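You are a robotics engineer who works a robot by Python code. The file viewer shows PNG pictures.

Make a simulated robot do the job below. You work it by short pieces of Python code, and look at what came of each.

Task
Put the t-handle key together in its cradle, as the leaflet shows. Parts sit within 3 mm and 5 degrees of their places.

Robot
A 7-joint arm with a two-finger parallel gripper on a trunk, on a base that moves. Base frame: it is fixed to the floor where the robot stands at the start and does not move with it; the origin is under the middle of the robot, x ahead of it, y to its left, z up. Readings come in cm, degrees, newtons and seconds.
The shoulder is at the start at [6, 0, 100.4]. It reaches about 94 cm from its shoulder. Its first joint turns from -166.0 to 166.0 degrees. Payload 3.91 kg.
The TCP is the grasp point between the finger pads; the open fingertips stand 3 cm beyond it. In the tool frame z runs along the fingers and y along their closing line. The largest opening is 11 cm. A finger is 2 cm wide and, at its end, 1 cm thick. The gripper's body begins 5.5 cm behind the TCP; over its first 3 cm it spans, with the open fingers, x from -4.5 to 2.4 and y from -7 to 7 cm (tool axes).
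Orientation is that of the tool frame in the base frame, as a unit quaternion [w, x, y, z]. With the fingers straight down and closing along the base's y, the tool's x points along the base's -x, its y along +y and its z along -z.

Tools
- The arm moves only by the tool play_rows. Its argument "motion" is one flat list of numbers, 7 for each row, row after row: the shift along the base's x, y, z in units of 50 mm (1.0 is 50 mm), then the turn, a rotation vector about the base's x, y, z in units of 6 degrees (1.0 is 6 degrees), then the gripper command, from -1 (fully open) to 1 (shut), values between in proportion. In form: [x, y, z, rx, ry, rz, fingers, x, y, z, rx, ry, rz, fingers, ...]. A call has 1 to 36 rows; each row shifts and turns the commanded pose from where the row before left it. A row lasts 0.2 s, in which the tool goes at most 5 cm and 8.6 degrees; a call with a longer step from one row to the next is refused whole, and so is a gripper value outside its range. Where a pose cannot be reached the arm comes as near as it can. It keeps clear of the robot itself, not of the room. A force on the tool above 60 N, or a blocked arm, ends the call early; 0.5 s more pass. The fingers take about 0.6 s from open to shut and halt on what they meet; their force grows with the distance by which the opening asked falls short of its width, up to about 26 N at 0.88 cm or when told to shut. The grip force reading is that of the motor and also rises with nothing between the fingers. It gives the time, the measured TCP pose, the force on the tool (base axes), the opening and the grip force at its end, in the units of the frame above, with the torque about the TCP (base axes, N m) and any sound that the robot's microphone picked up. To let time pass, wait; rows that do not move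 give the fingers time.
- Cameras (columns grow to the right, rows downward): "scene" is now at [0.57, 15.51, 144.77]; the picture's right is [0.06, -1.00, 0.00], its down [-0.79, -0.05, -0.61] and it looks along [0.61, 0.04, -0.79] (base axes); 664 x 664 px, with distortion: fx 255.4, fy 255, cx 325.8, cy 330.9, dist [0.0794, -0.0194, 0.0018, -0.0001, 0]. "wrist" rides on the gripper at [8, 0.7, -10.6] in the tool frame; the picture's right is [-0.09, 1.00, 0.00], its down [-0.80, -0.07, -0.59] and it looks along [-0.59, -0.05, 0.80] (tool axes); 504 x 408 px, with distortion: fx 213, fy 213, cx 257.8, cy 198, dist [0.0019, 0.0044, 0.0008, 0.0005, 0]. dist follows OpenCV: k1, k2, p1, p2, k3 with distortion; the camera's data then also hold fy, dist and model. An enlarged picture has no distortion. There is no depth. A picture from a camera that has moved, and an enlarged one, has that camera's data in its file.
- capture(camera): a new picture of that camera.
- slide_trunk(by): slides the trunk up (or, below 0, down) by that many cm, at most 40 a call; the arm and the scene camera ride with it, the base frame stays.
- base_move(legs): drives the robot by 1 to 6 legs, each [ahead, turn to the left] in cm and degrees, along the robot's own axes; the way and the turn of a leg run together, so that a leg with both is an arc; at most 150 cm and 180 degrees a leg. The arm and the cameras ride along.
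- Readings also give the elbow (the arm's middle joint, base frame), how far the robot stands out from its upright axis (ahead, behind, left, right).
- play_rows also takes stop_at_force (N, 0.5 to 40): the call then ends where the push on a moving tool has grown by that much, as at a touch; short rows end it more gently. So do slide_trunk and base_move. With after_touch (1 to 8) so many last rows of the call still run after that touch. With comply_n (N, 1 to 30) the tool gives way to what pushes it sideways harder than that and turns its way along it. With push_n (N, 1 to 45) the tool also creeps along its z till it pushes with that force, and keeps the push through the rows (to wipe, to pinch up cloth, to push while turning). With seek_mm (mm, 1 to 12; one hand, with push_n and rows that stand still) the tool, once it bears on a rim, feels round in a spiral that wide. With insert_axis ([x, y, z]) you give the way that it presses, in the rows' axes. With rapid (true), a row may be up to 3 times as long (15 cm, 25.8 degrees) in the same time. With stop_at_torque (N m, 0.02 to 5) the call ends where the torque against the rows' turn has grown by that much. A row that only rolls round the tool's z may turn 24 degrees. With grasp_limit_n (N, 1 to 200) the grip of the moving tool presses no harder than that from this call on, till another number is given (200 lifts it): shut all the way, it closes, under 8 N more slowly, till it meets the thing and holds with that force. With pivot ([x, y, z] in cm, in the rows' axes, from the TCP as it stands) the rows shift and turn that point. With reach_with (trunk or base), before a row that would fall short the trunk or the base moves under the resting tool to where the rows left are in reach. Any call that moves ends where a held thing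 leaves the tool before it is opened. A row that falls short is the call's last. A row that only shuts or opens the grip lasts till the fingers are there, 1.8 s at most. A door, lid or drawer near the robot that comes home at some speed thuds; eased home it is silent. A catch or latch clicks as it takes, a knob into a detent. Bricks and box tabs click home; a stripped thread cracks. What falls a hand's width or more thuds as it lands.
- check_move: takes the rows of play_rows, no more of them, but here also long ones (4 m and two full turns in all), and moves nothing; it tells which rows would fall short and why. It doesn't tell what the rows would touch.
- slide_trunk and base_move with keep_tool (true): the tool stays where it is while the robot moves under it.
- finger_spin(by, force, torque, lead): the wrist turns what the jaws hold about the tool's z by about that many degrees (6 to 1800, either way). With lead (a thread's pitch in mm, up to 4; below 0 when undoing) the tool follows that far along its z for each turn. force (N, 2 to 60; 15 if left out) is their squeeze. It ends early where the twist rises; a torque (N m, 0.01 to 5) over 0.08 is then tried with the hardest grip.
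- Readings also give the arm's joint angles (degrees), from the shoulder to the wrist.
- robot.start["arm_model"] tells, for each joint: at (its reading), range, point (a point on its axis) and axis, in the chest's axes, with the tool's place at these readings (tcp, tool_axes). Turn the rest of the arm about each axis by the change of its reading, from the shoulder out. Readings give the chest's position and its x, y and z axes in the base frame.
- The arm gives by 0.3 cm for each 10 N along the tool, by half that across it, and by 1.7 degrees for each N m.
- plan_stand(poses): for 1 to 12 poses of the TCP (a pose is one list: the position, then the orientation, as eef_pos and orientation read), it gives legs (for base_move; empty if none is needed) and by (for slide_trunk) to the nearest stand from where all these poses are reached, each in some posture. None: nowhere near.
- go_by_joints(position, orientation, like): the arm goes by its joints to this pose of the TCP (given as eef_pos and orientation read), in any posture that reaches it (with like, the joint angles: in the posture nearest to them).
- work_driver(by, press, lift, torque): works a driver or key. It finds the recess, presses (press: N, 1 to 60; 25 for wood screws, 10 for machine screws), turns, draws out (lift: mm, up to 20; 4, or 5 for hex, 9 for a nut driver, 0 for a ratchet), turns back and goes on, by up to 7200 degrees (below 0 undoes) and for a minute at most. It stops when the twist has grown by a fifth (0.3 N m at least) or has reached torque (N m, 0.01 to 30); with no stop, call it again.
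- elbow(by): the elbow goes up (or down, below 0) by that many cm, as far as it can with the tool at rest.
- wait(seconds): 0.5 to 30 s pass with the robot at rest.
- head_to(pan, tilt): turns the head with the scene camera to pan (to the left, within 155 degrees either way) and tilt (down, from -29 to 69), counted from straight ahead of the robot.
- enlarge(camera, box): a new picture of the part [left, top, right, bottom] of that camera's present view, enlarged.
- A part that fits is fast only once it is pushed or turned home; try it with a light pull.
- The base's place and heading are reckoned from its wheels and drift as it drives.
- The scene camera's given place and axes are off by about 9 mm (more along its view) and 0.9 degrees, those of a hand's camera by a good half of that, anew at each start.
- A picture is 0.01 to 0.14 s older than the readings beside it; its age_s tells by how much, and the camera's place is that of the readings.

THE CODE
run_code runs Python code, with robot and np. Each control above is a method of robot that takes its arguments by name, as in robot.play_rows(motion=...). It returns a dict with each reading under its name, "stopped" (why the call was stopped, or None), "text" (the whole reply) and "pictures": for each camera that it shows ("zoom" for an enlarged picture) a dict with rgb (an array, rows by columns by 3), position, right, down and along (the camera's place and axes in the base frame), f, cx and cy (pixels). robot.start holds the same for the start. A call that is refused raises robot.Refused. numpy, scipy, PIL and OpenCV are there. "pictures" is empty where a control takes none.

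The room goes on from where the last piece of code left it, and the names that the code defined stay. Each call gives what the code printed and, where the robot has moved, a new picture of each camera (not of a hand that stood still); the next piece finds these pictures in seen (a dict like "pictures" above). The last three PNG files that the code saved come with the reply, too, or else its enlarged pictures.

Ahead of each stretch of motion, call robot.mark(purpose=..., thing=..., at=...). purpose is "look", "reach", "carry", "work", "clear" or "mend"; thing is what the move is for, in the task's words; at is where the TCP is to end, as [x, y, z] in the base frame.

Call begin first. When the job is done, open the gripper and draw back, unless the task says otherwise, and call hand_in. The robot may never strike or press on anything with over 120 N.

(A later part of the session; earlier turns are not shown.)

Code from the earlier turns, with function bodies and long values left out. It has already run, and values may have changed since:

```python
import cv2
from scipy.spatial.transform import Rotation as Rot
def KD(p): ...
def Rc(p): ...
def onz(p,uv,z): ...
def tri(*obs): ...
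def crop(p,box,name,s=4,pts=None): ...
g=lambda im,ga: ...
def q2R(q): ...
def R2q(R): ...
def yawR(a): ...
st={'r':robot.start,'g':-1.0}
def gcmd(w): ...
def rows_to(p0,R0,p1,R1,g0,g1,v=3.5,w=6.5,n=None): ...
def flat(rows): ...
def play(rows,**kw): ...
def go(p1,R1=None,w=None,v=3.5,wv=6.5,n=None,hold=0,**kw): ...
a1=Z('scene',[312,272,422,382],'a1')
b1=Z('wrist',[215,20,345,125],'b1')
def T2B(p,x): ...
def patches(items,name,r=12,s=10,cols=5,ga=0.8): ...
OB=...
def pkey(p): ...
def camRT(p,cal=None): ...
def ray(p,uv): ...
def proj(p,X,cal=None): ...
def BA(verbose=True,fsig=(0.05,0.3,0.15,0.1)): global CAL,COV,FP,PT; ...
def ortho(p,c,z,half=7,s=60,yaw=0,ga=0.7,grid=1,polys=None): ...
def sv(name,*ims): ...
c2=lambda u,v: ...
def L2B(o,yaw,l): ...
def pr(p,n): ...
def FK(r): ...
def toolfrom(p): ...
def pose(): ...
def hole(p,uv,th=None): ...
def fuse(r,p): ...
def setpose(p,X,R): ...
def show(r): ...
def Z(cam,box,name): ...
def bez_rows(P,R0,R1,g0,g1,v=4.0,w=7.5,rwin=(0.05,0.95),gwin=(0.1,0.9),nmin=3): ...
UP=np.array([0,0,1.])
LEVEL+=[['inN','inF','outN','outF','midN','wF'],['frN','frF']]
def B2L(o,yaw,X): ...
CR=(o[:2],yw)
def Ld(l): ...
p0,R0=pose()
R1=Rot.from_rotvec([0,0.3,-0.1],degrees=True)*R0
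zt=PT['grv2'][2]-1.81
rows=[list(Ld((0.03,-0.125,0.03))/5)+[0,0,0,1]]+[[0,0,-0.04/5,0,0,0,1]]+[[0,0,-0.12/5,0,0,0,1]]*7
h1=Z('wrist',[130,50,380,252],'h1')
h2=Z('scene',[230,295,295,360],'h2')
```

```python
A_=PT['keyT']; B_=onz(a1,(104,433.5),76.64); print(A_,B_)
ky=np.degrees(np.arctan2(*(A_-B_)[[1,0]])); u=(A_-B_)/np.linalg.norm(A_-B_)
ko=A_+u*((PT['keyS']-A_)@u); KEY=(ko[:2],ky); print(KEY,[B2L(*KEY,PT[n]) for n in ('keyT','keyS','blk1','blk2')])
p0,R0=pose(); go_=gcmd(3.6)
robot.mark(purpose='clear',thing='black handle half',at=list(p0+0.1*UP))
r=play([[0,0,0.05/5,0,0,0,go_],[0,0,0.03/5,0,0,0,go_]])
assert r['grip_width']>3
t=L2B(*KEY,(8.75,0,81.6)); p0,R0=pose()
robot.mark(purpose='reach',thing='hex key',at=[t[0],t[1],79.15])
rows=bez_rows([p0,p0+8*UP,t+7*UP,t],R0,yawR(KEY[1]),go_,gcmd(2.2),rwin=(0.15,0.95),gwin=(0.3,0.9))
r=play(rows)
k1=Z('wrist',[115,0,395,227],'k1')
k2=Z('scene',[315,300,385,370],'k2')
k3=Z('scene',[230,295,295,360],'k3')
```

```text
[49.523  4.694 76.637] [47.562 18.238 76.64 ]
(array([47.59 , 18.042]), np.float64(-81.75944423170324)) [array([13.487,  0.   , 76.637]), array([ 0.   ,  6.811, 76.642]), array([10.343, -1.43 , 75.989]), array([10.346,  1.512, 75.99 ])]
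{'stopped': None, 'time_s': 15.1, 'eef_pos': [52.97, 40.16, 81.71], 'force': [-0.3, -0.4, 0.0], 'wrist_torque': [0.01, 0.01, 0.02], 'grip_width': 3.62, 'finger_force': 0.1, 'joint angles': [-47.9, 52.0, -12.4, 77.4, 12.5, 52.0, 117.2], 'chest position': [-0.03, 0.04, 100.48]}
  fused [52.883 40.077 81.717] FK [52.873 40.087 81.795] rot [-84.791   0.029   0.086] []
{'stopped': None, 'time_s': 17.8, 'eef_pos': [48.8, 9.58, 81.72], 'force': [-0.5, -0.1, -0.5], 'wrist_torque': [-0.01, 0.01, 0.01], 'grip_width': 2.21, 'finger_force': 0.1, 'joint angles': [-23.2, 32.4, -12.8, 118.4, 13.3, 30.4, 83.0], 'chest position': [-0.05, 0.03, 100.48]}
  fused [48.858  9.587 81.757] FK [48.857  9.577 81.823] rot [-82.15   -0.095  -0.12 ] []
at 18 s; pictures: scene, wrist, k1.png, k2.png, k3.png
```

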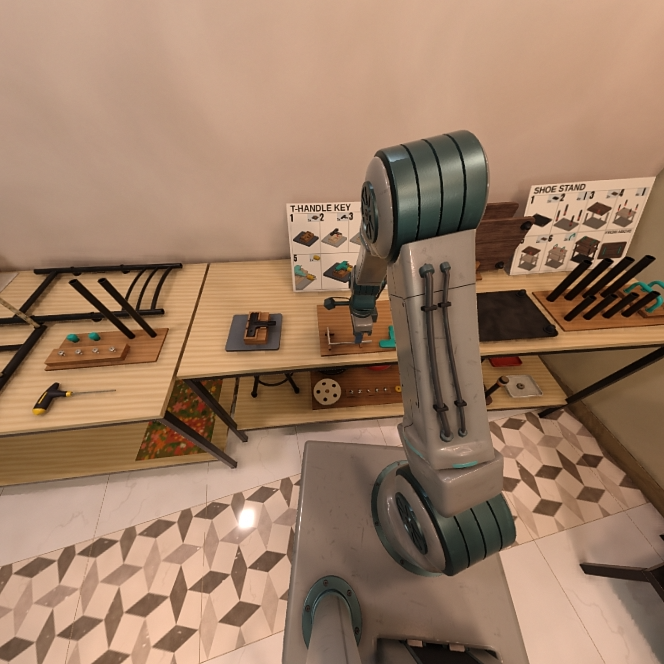

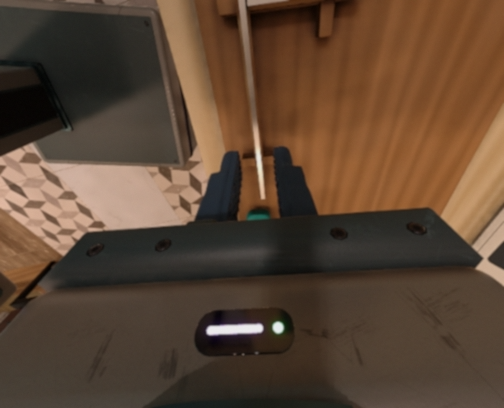

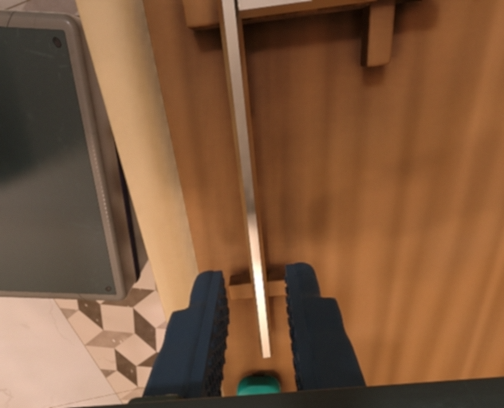

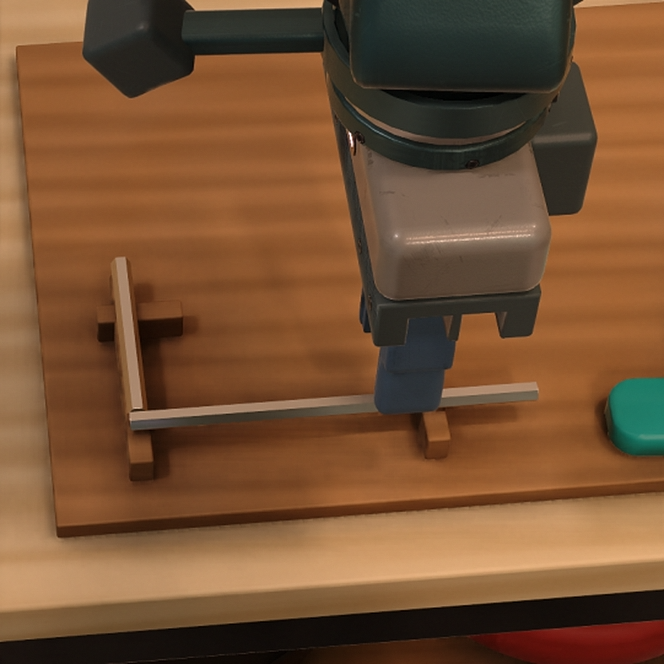

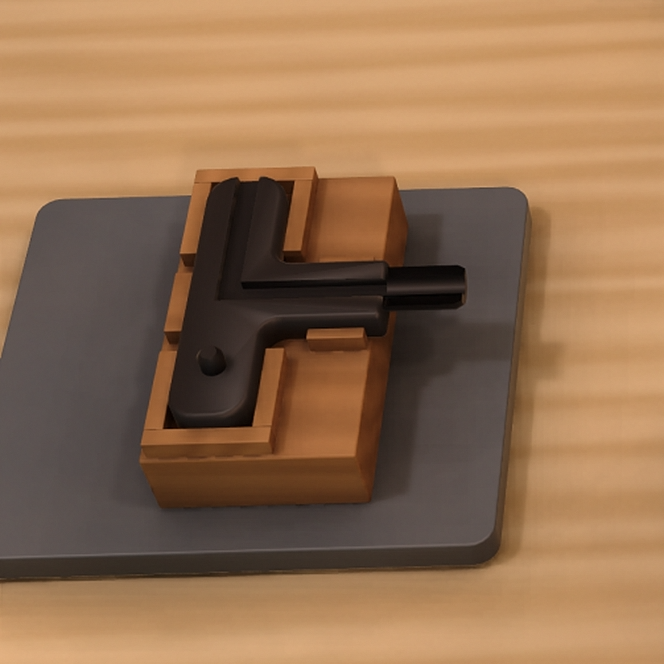

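```python
sv('o1',ortho(k3,L2B(*CR,(3,0,0)),79.2,half=6,s=85,yaw=CR[1],ga=0.55))
sv('o2',ortho(k1,L2B(*KEY,(7,0,0)),76.64,half=8,s=60,yaw=KEY[1])[:,200:700],ortho(k2,L2B(*KEY,(7,0,0)),76.64,half=8,s=60,yaw=KEY[1])[:,0:700])
crop(g(k2['rgb'],0.7),[90,240,200,490],'c1',4)
print(B2L(*KEY,pose()[0]))
```

```text
[ 8.549  0.043 81.757]
at 18 s; pictures: o1.png, o2.png, c1.png
```

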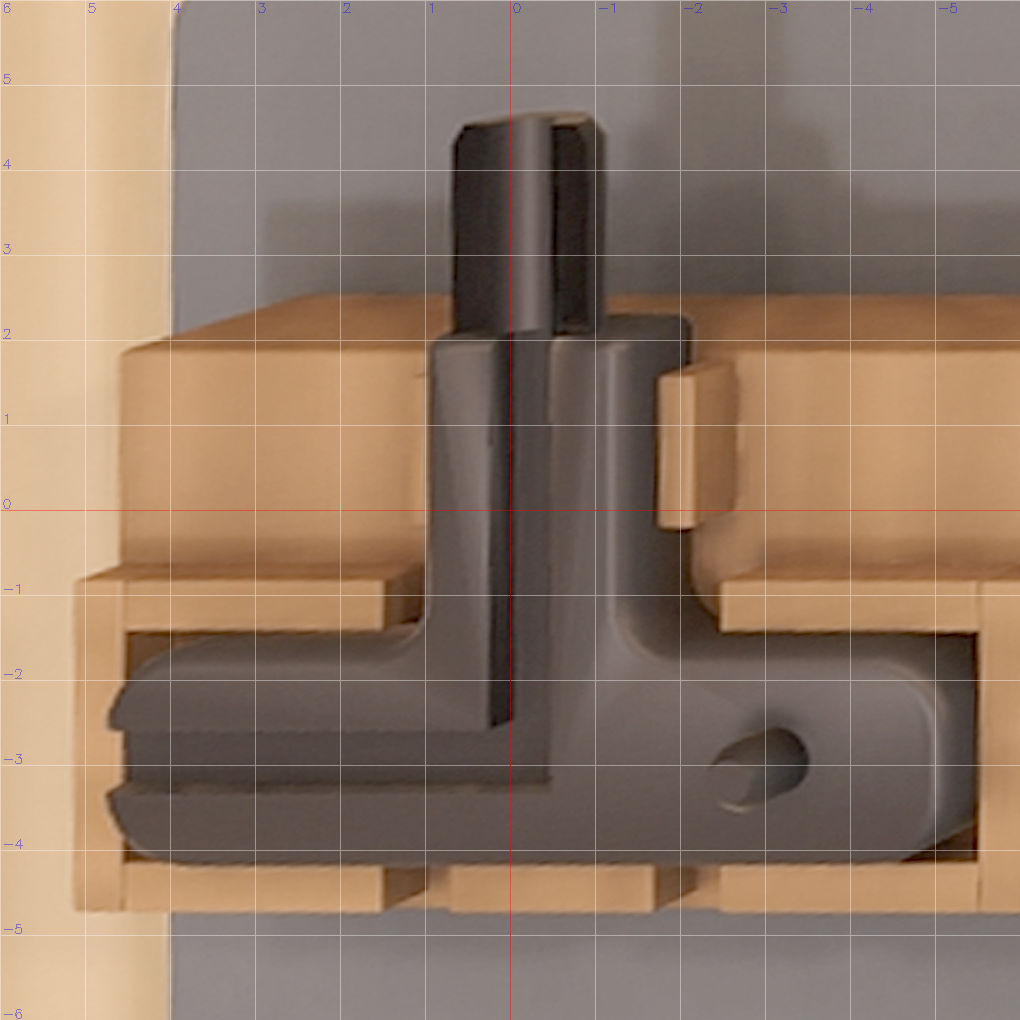

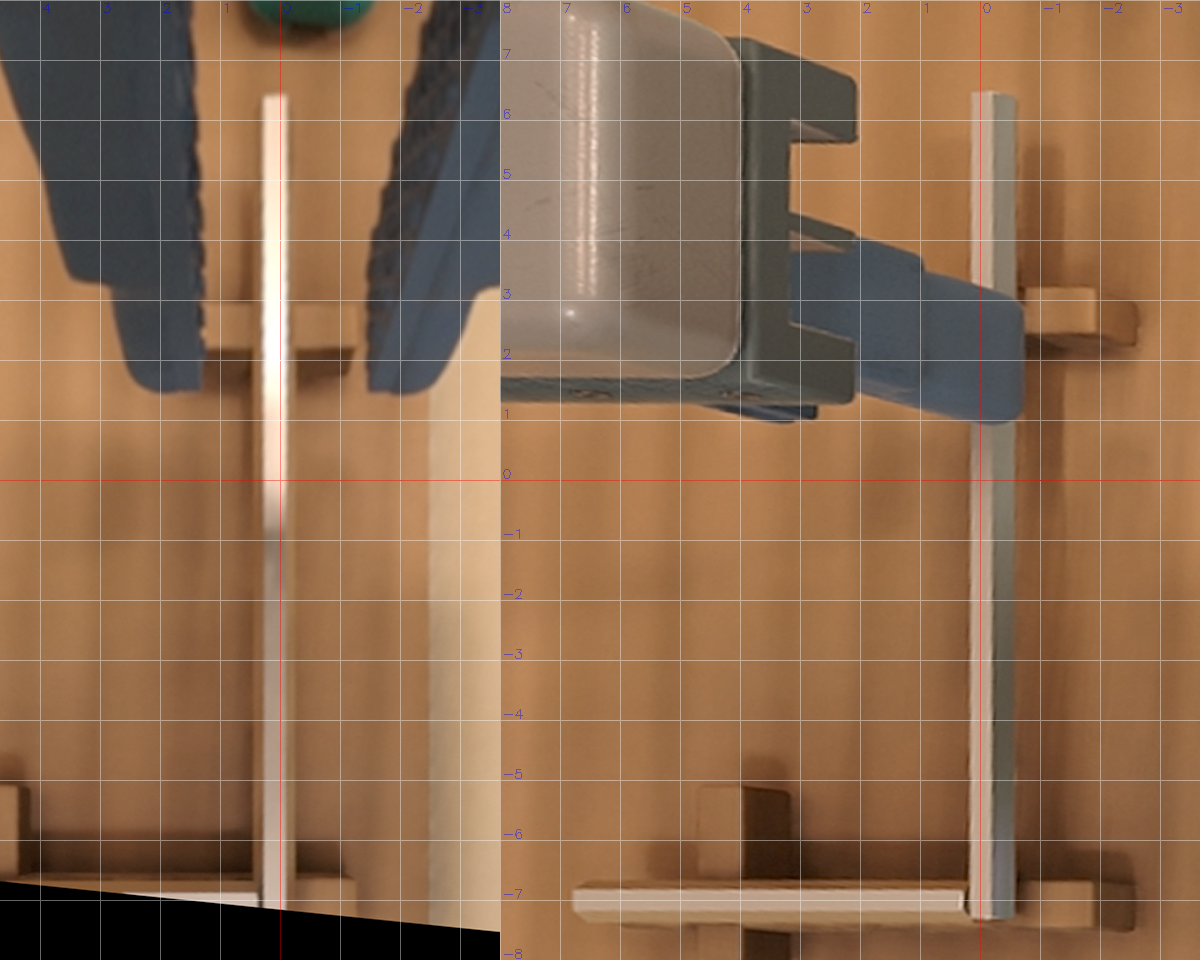

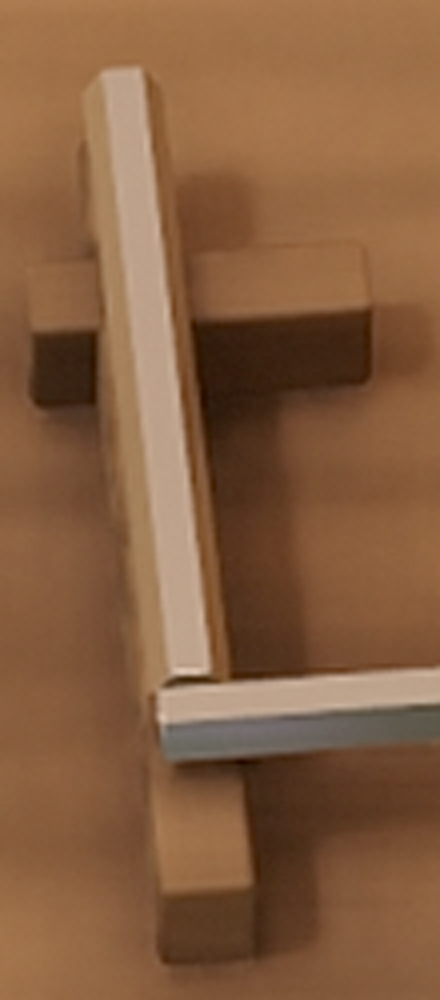

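```python
t=L2B(*KEY,(8.72,0.07,79.15)); p0,R0=pose()
rows=rows_to(p0,R0,t,yawR(KEY[1]),st['g'],gcmd(1.8),n=6)
r=play(rows,stop_at_force=3)
k4=Z('scene',[343,328,378,363],'k4')
if not r['stopped'] and pose()[0][2]<79.25:
    r=play([[0]*6+[1.0]]*2)
k5=Z('wrist',[115,0,395,227],'k5')
k6=Z('scene',[315,300,385,370],'k6')
```

```text
{'stopped': None, 'time_s': 19.5, 'eef_pos': [49.02, 9.22, 79.02], 'force': [-0.1, -0.1, -0.3], 'wrist_torque': [0.02, 0.0, -0.02], 'grip_width': 1.92, 'finger_force': 0.1, 'joint angles': [-21.0, 35.7, -10.8, 118.5, 14.7, 26.9, 80.4], 'chest position': [-0.03, 0.03, 100.48]}
  fused [48.94   9.284 79.055] FK [48.921  9.317 79.151] rot [-81.371   0.345  -0.063] []
{'stopped': None, 'time_s': 20.2, 'eef_pos': [49.02, 9.23, 78.99], 'force': [0.0, 0.7, -1.2], 'wrist_torque': [-0.02, 0.03, 0.03], 'grip_width': 0.56, 'finger_force': 26.1, 'joint angles': [-21.0, 35.8, -10.8, 118.5, 14.7, 26.9, 80.4], 'chest position': [-0.02, 0.03, 100.48]}
  fused [48.925  9.28  78.998] FK [48.896  9.304 79.075] rot [-81.369   0.316  -0.005] ['mean force: [-0.03, 0.06, -0.19]']
at 20 s; pictures: scene, wrist, k4.png, k5.png, k6.png
```

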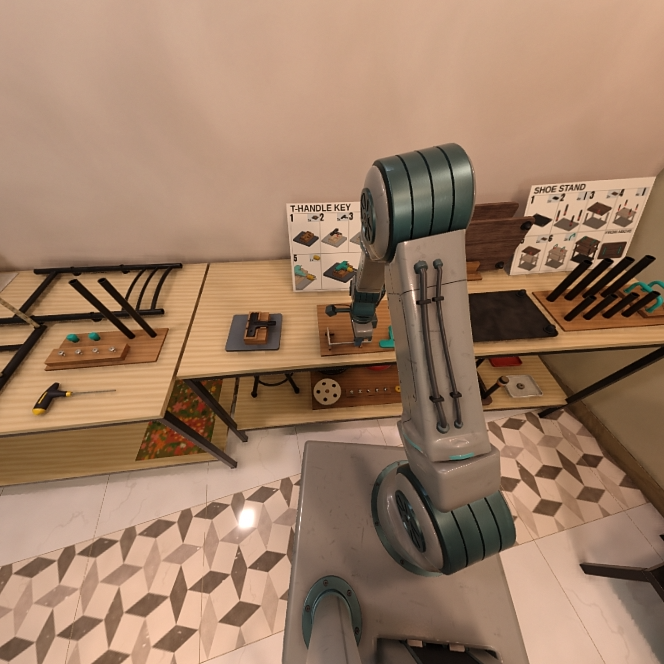

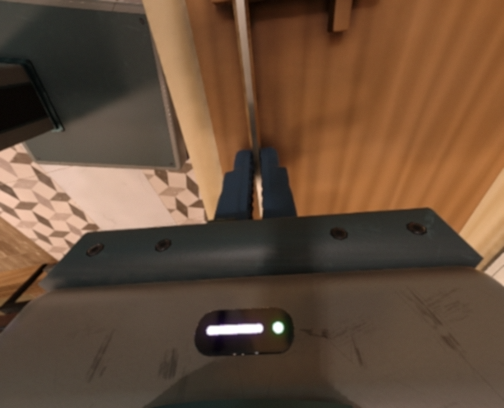

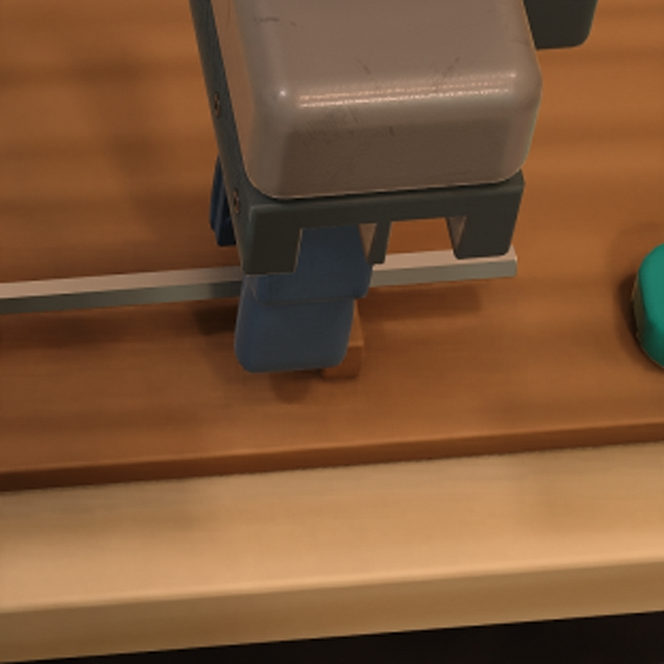

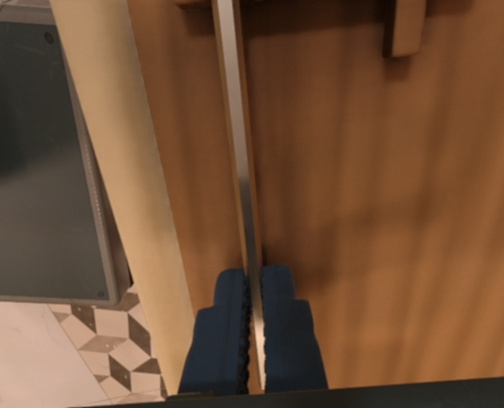

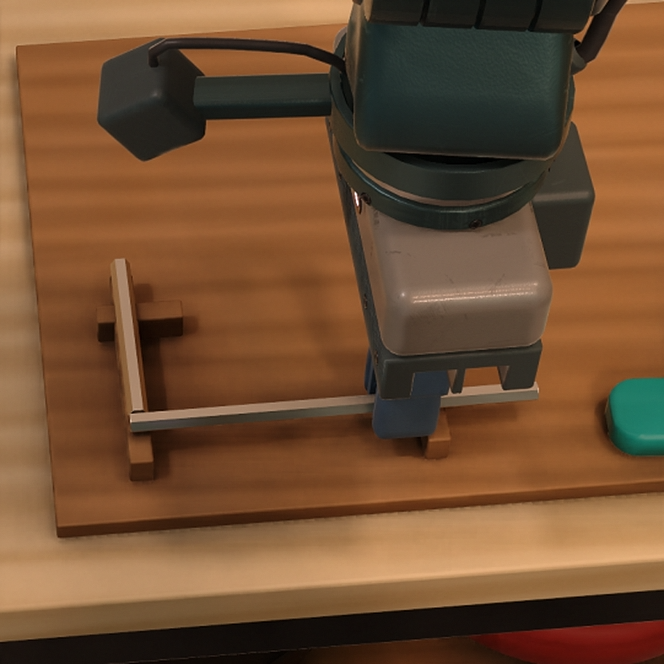

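```python
p0,R0=pose(); print(B2L(*KEY,p0)); KP=(p0,R0)
t=L2B(*CR,(8.86,-0.03,83.1))
R1=Rot.from_euler('z',CR[1]+81.4,degrees=True)*R0
rows=bez_rows([p0,p0+10*UP,t+5*UP,t],R0,R1,1,1,v=3.5,rwin=(0.1,0.9))
robot.mark(purpose='carry',thing='hex key',at=[t[0],t[1],81.8])
r=play(rows)
m1=Z('wrist',[115,0,395,227],'m1')
m2=Z('scene',[230,295,295,360],'m2')
```

```text
[ 8.863  0.065 78.998]
{'stopped': None, 'time_s': 22.8, 'eef_pos': [53.39, 34.54, 82.96], 'force': [0.7, -0.1, -0.6], 'wrist_torque': [-0.03, -0.02, -0.04], 'grip_width': 0.56, 'finger_force': 26.1, 'joint angles': [-44.9, 47.0, -13.8, 85.5, 13.8, 49.3, 111.0], 'chest position': [-0.02, 0.05, 100.48]}
  fused [53.388 34.571 83.026] FK [53.4   34.556 83.094] rot [-84.736   0.203   0.285] []
at 23 s; pictures: scene, wrist, m1.png, m2.png
```

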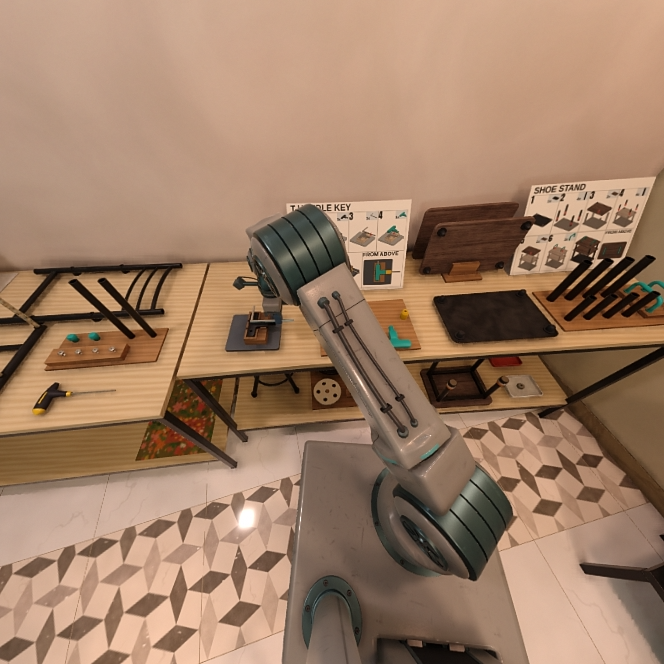

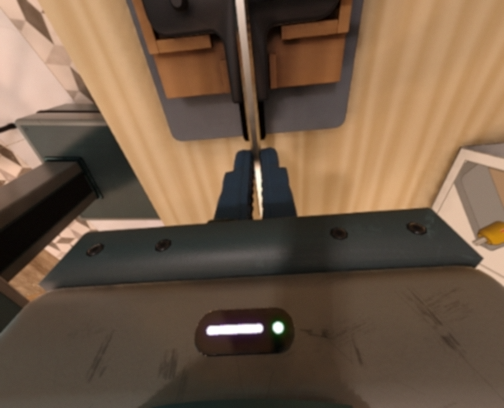

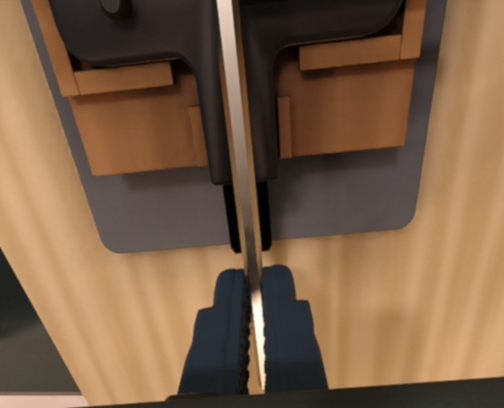

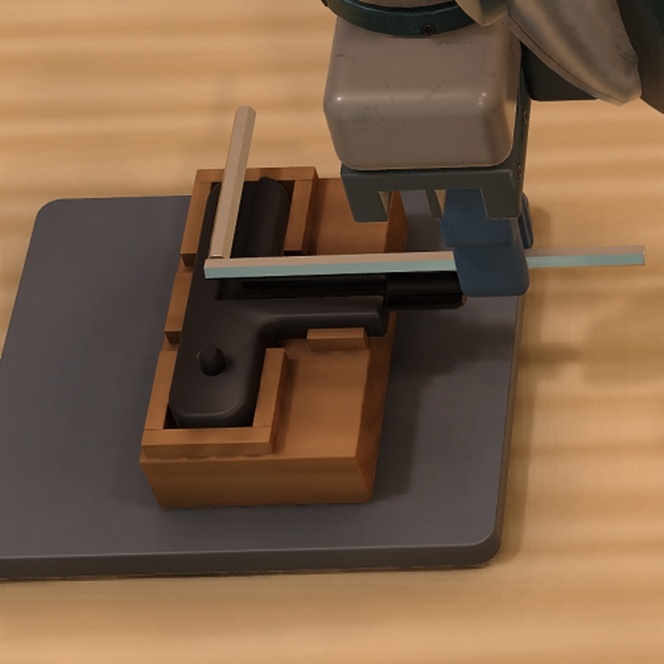

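```python
m3=Z('wrist',[135,0,265,105],None); m4=Z('wrist',[235,0,365,105],None); m5=Z('wrist',[205,80,295,153],None)
it=[('frN',m3,pr(m3,'frN')),('frF',m4,pr(m4,'frF'))]
cq={'wN2':(1.96,-2.0,78.615),'wF2':(1.96,2.0,78.615),'nkF':(7.5,0.4,79.1),'nkN':(7.5,-0.4,79.1)}
for n,l in cq.items():
    X=L2B(*CR,l)
    for p in (k3,m5 if l[0]>5 else m3 if l[1]<0 else m4): it.append((n,p,tuple(proj(p,X)[0].round(1))))
patches(it,'pt',r=20,s=6,cols=6,ga=0.6)
zk=pose()[0][2]-79.02+76.64
sv('o1',ortho(m1,L2B(*CR,(6,0,0)),zk,half=8,s=60,yaw=CR[1])[:,200:700],ortho(m2,L2B(*CR,(6,0,0)),zk,half=8,s=60,yaw=CR[1])[:,0:700]); print(zk)
```

```text
80.6460575890603
at 23 s; pictures: pt.png, o1.png
```

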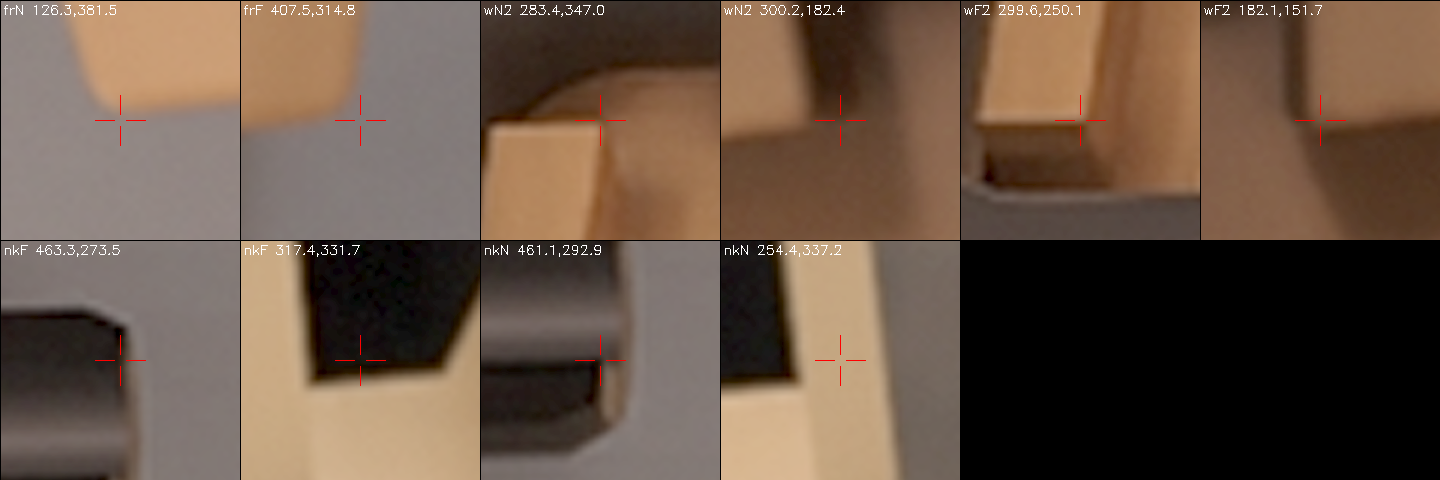

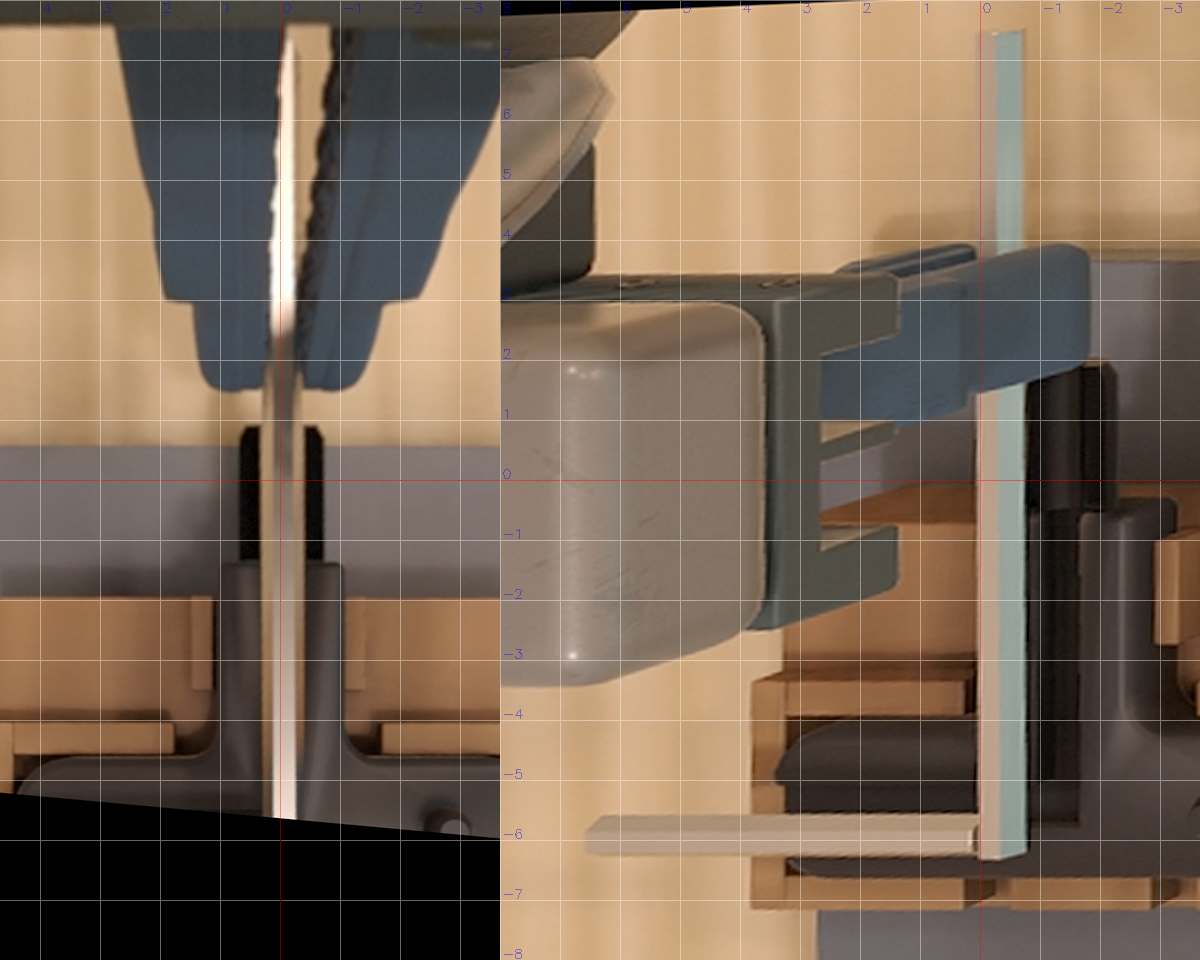

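```python
OB['frN'].append((m3,(123.0,380.2))); OB['frF'].append((m4,(405.3,314.1)))
OB['wN2']=[(k3,(283.7,347.3)),(m3,(295.5,183.7))]; OB['wF2']=[(k3,(300.9,250.8)),(m4,(180.8,153))]
OB['nkF']=[(k3,(464.6,268.2)),(m5,(331.9,333.7))]; LEVEL[3]+=['wN2','wF2']
BA(False)
for n in ('inN','inF','frN','frF','wN2','wF2','nkF'): print(n,B2L(*CR,PT[n]))
def edges(p,fr,a,b,z,along=0.3,k=6,thr=0.15):
    a=np.array(a,float);b=np.array(b,float);L=np.linalg.norm(b-a);u=(b-a)/L;nv=np.array([-u[1],u[0]])
    s=np.arange(0,L,0.005); acc=0
    for o in np.linspace(-along,along,15):
        X=np.array([L2B(*fr,(*(a+u*q+nv*o),z)) for q in s]); m=proj(p,X).astype(np.float32)
        acc=acc+cv2.remap(p['rgb'].astype(np.float32),m[None,:,0],m[None,:,1],cv2.INTER_LINEAR)[0]
    from scipy.ndimage import gaussian_filter1d; from scipy.signal import find_peaks
    d=gaussian_filter1d(acc/15,3,axis=0,order=1); mag=np.linalg.norm(d,axis=1)
    pk,_=find_peaks(mag,height=thr,distance=10); pk=sorted(sorted(pk,key=lambda i:-mag[i])[:k])
    ax=int(abs(u[1])>0.5)
    return [(round(float((a+u*s[i])[ax]),3),round(float(mag[i]*np.sign(d[i].sum())),1)) for i in pk]
zb=PT['nkF'][2]
for x in (1.2,4,6.3):
    print('key wrist',x,edges(m3 if x<5 else m5,CR,(x,-0.6),(x,0.6),zk-0.3,k=4))
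    print('key wrist top',x,edges(m3 if x<5 else m5,CR,(x,-0.6),(x,0.6),zk,k=4))
    print('key scene',x,edges(m2,CR,(x,-1),(x,0.6),zk,k=3))
print('neck wrist',edges(m5,CR,(6.2,-1.2),(6.2,1.2),zb,k=6))
print('stem wrist',edges(m5,CR,(4.5,-1.3),(4.5,1.3),zb,along=0.1,k=8))
for x in (1.2,4,6.3): print('groove scene',x,edges(k3,CR,(x,-0.9),(x,0.9),zb,k=5))
for y in (1,4,6):
    print('short arm',y,edges(m2,CR,(-0.7,y),(0.7,y),zk,k=4))
for y in (1,4): print('groove',y,edges(k3,CR,(-0.7,y),(0.7,y),zb,k=4))
print('short end',edges(m2,CR,(0.05,6),(0.05,7.2),zk,along=0.08,k=1),edges(k2,KEY,(0.0,6),(0.0,7.2),76.64,along=0.08,k=1),edges(k2,KEY,(3,-1),(3,.6),76.64,k=3))
```

```text
cost 16.033983264562046 scene [-0.247  0.054  1.731  0.127 -0.41   0.464] [0.164 0.184 0.187 0.114 0.111 0.083] 
wrist [ 0.074  0.887  0.637 -0.083 -0.156  0.439] [0.035 0.102 0.143 0.126 0.096 0.097] 
fing [-0.007  0.07  -0.007 -0.012] [0.047 0.03  0.144 0.021]
[('fing', 'w', [0.3, 2.6]), ('fing', 'w', [-0.2, 1.6]), ('fing', 'w', [2.0, -2.3]), ('fing', 's', [-1.8, 0.2])]
inN [-1.363 -5.094 78.652]
inF [-1.355  5.06  78.651]
frN [ 4.493 -5.824 77.915]
frF [ 4.512  5.762 77.924]
wN2 [ 1.984 -2.044 78.656]
wF2 [ 1.991  1.992 78.641]
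nkF [ 7.53   0.596 79.154]
key wrist 1.2 [(-0.53, -1.8), (-0.24, 29.4), (0.125, -28.1), (0.305, -6.7)]
key wrist top 1.2 [(-0.505, -1.8), (-0.22, 30.0), (0.135, -28.3), (0.315, -6.6)]
key scene 1.2 [(-0.825, -2.8), (-0.74, 13.4), (0.055, -13.5)]
key wrist 4 [(-0.385, 13.9), (-0.23, 4.8), (0.13, -3.9), (0.32, -14.3)]
key wrist top 4 [(-0.36, 14.3), (-0.205, 4.5), (0.145, -3.5), (0.33, -14.5)]
key scene 4 [(-0.815, -2.6), (-0.72, 12.9), (0.055, -9.7)]
key wrist 6.3 [(-0.375, 22.7), (-0.215, -10.2), (0.14, 10.1), (0.33, -23.7)]
key wrist top 6.3 [(-0.355, 23.1), (-0.19, -11.1), (0.15, 11.1), (0.34, -24.3)]
key scene 6.3 [(-0.72, 12.1), (0.08, -13.6), (0.165, 1.9)]
neck wrist [(-0.875, -15.8), (-0.475, 20.5), (-0.295, -5.5), (0.09, 6.8), (0.3, -22.3), (0.73, 6.2)]
stem wrist [(-1.25, -5.5), (-1.095, 1.4), (-0.995, -1.6), (-0.475, 16.1), (-0.305, 3.5), (0.085, -2.6), (0.29, -17.0), (0.665, -2.8)]
groove scene 1.2 [(-0.55, -0.6), (-0.435, -0.8), (-0.005, -2.0), (0.315, 3.9), (0.41, -0.7)]
groove scene 4 [(-0.42, -1.6), (0.005, -1.8), (0.195, 1.4), (0.31, 3.0), (0.815, -1.0)]
groove scene 6.3 [(-0.415, 3.3), (-0.255, 2.0), (-0.09, -1.8), (0.025, -1.2), (0.75, 4.2)]
short arm 1 [(-0.645, -6.6), (-0.27, 9.9), (0.14, -2.5), (0.43, -14.4)]
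short arm 4 [(-0.28, -1.6), (-0.21, 2.1), (0.135, -2.6), (0.42, 2.3)]
short arm 6 [(-0.28, -4.4), (-0.21, 1.6), (0.13, -2.1), (0.415, 6.0)]
groove 1 [(-0.355, -1.2), (-0.265, -1.2), (-0.2, 0.5), (0.38, 1.2)]
groove 4 [(-0.365, -1.4), (-0.255, -0.5), (-0.05, 0.4), (0.37, 1.0)]
short end [(6.61, 1.8)] [(6.805, -5.2)] [(-0.185, 11.2), (-0.095, -1.5), (0.175, -9.1)]
at 23 s; pictures: none, as the robot has not moved
```

```python
p0,R0=pose()
dR=Rot.from_rotvec([0,-0.45,-0.25],degrees=True); pv=L2B(*CR,(2,-0.05,80.25))
t=pv+dR.apply(p0-pv)+Ld((0.08,-0.02,-0.6))
rows=rows_to(p0,R0,t,dR*R0,1,1,n=3)+[[0,0,-0.12/5,0,0,0,1]]*6
r=play(rows,stop_at_force=2.5)
m1=Z('wrist',[165,0,345,146],'m1')
m2=Z('scene',[230,295,295,360],'m2')
sv('o1',ortho(m1,L2B(*CR,(4,0,0)),79.15,half=6,s=80,yaw=CR[1])[:,200:700],ortho(m2,L2B(*CR,(4,1.5,0)),79.15,half=6,s=80,yaw=CR[1],ga=0.6)[:,0:850])
```

```text
{'stopped': "stopped in row 9: the force on the tool changed by as much as was asked; the commanded pose now lies on the row's line, as far along as the tool got", 'time_s': 25.7, 'eef_pos': [53.33, 34.52, 81.81], 'force': [0.9, 0.0, 0.8], 'wrist_torque': [0.01, 0.0, -0.01], 'grip_width': 0.56, 'finger_force': 25.5, 'joint angles': [-45.1, 47.7, -13.8, 86.4, 14.0, 47.3, 111.1], 'chest position': [-0.03, 0.04, 100.48]}
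  fused [53.271 34.484 81.882] FK [53.254 34.482 81.949] rot [-84.968   0.215  -0.227] ["stopped in row 9: the force on the tool changed by as much as was asked; the commanded pose now lies on the row's line, as far along as the tool got"]
at 26 s; pictures: scene, wrist, m1.png, m2.png, o1.png
```

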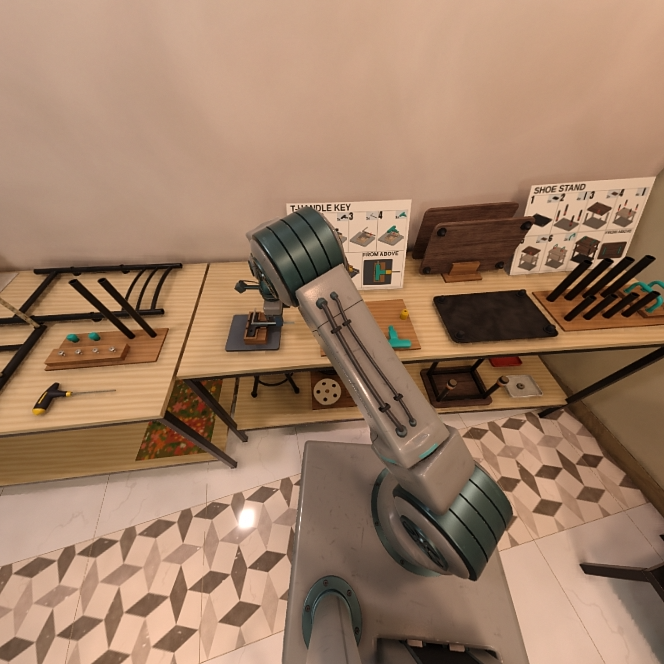

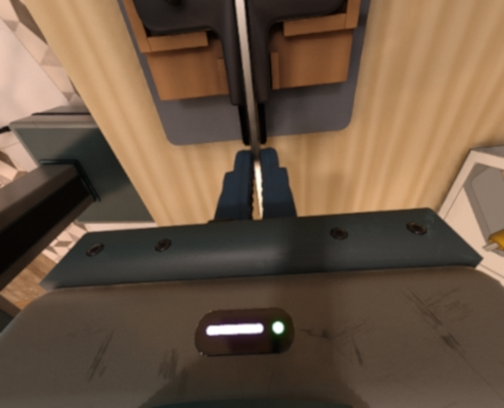

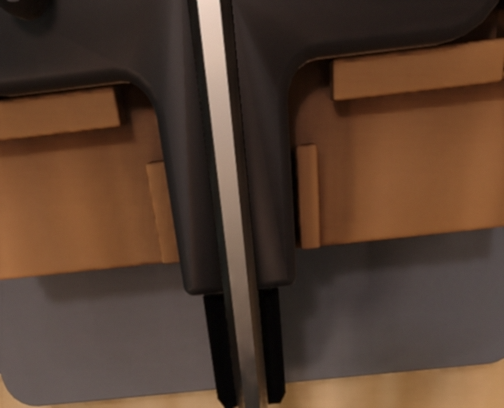

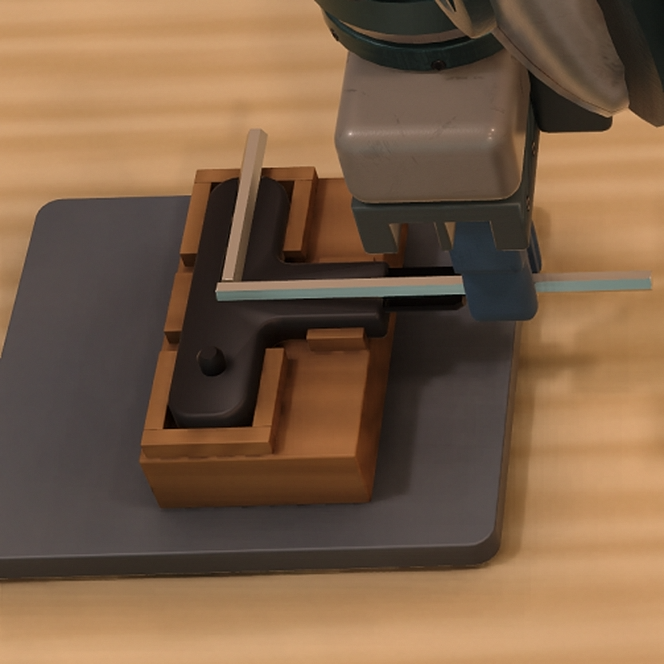

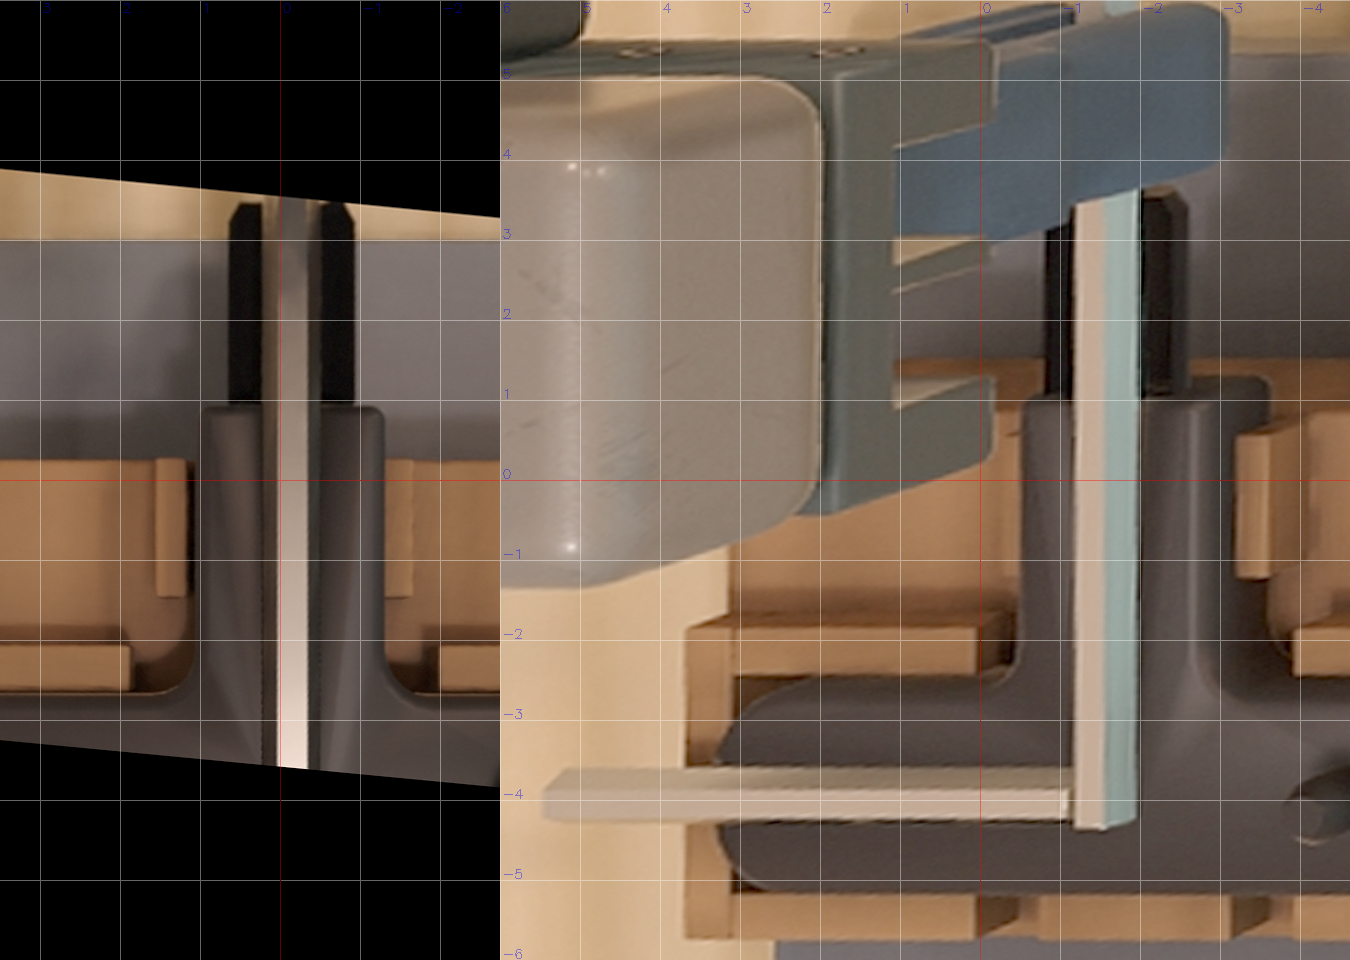

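```python
TE=((49.53,-2.77),4.2)
for y in (-3,3): print(y,edges(b1,TE,(-2,y),(2,y),75.9,k=2))
for x in (0,2.2,4.4): print(x,edges(b1,TE,(x,-5.6 if x==0 else -2),(x,5.6 if x==0 else 2),75.9,along=0.1,k=2))
p0,R0=pose(); go_=gcmd(2.2)
t=L2B(*TE,(0,-2.87,81.5))
rows=bez_rows([p0,p0+11*UP,t+8*UP,t],R0,yawR(TE[1]+90),go_,gcmd(4.2),w=8.3,rwin=(0.04,0.99),gwin=(0.3,0.9))
print(len(rows),np.sum(rows,0)[3:6]*6,robot.check_move(motion=flat(rows))['text'])
assert np.sum(rows,0)[5]>0
robot.mark(purpose='clear',thing='hex key',at=list(p0))
r=play([[0,0,0,0,0,0,go_]])
assert r['grip_width']>1.8
robot.mark(purpose='reach',thing='teal handle half',at=[t[0],t[1],78.1])
r=play(rows)
n1=Z('wrist',[120,50,350,236],'n1')
n2=Z('scene',[230,295,295,360],'n2')
```

```text
-3 [(-1.285, 7.6), (1.305, -5.7)]
3 [(-1.27, 7.9), (1.315, -5.8)]
0 [(-5.0, 6.1), (4.96, -6.3)]
2.2 [(-1.265, 4.9), (1.175, -6.0)]
4.4 [(-1.24, -4.5), (1.175, -6.0)]
25 [ -0.357  -0.333 179.167] every row is in reach
{'stopped': None, 'time_s': 26.2, 'eef_pos': [53.32, 34.55, 81.79], 'force': [-0.6, -0.3, -0.1], 'wrist_torque': [-0.01, 0.01, 0.01], 'grip_width': 2.18, 'finger_force': 0.0, 'joint angles': [-45.1, 47.7, -13.8, 86.4, 14.0, 47.3, 111.1], 'chest position': [-0.02, 0.04, 100.48]}
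  fused [53.272 34.495 81.875] FK [53.264 34.482 81.949] rot [-84.965   0.195  -0.208] ['mean force: [-0.13, 0.07, 0.15]']
{'stopped': None, 'time_s': 31.7, 'eef_pos': [49.88, -5.63, 81.47], 'force': [-0.3, -0.9, 0.2], 'wrist_torque': [0.03, -0.01, 0.02], 'grip_width': 4.28, 'finger_force': 0.1, 'joint angles': [25.5, 34.3, 22.0, 117.8, -22.7, 32.2, -81.2], 'chest position': [-0.03, 0.02, 100.48]}
  fused [49.786 -5.635 81.501] FK [49.742 -5.628 81.584] rot [93.693  0.339  0.2  ] []
at 32 s; pictures: scene, wrist, n1.png, n2.png
```

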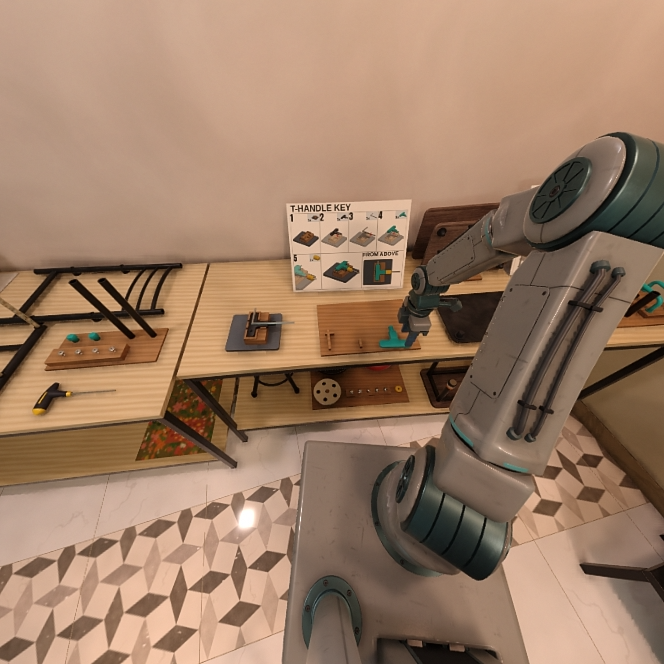

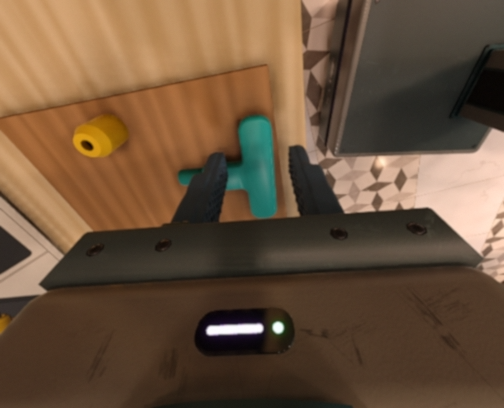

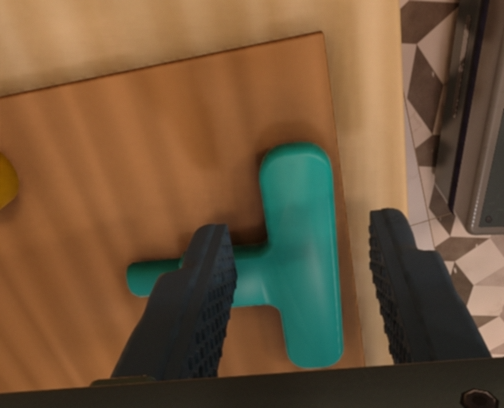

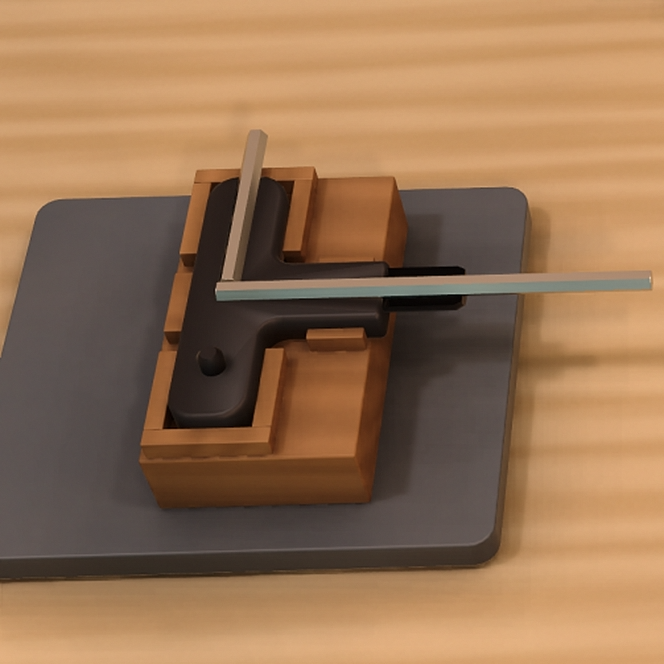

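```python
n3=Z('wrist',[55,100,145,173],'n3'); n4=Z('wrist',[225,45,315,118],None); n5=Z('scene',[385,295,425,335],'n5')
patches([('trNR',n4,pr(n4,'trNR')),('cap',n3,pr(n3,'capH'))],'pt',r=24,s=5,cols=2)
print(hole(n3,pr(n3,'capH'),th=120))
for y in (-3,3): print(y,edges(n1,TE,(-1.8,y),(1.8,y),75.9,k=2))
print(edges(n1,TE,(0,4),(0,5.6),75.95,k=1), B2L(*TE,pose()[0]))
```

```text
((179.49818420410156, 253.2911834716797), (46.668800354003906, 77.30742645263672), 124.6046371459961)
-3 [(-1.225, 4.6), (1.36, -3.1)]
3 [(-1.22, 3.3), (1.365, -2.5)]
[(4.915, -2.9)] [ 0.045 -2.876 81.501]
at 32 s; pictures: n3.png, n5.png, pt.png
```

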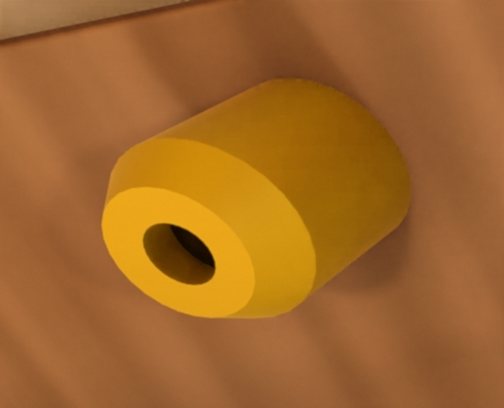

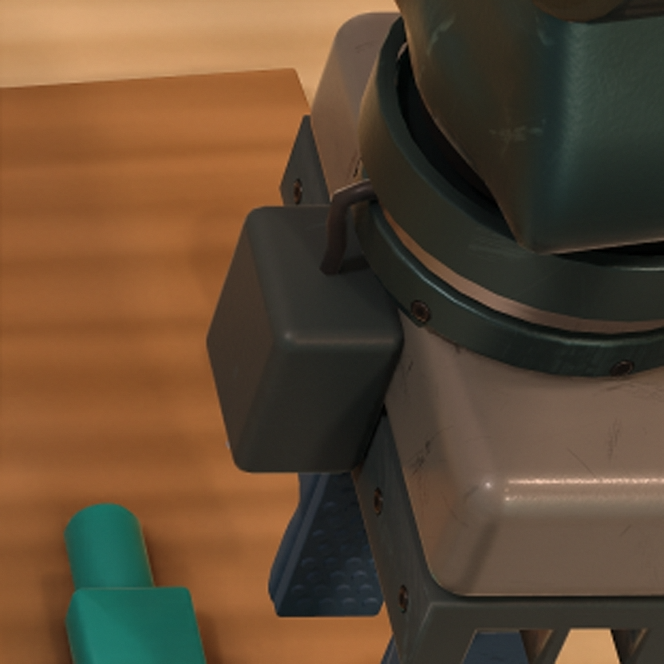

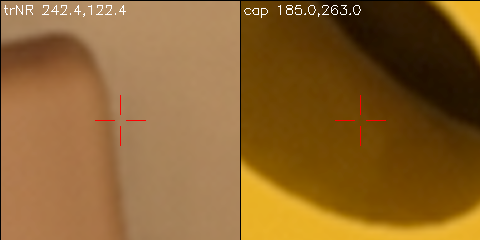

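```python
t=L2B(*TE,(0.06,-2.9,78.15)); p0,R0=pose()
rows=rows_to(p0,R0,t,Rot.from_rotvec([0.15,0.1,0],degrees=True)*yawR(TE[1]+89.8),st['g'],st['g'],n=4)+[[0]*6+[st['g']]]+[[0]*6+[1.0]]*2
r=play(rows)
TP=pose()
q1=Z('wrist',[140,90,320,236],'q1')
q2=Z('scene',[368,305,428,365],'q2')
for y in (-4.1,1.6): print(y,edges(q1,TE,(-1.8,y),(1.8,y),75.9,along=0.05,k=2))
print('stem',edges(q1,TE,(4.2,-1.8),(4.2,1.8),75.95,k=3), B2L(*TE,pose()[0]))
```

```text
{'stopped': None, 'time_s': 33.6, 'eef_pos': [49.86, -5.62, 78.14], 'force': [0.6, 0.5, 0.2], 'wrist_torque': [0.05, 0.04, -0.05], 'grip_width': 2.54, 'finger_force': 25.8, 'joint angles': [22.8, 38.4, 18.9, 117.7, -25.7, 28.0, -78.9], 'chest position': [-0.03, 0.02, 100.48]}
  fused [49.843 -5.682 78.117] FK [49.818 -5.654 78.175] rot [94.178 -0.144  0.156] ['mean force: [0.09, -0.1, 0.0]']
-4.1 [(-1.215, 5.3), (1.365, -3.6)]
1.6 [(-1.52, 5.6), (-1.21, 4.7)]
stem [(-1.06, -0.4), (1.66, 1.4), (1.755, -1.0)] [ 0.099 -2.927 78.117]
at 34 s; pictures: scene, wrist, q1.png, q2.png
```

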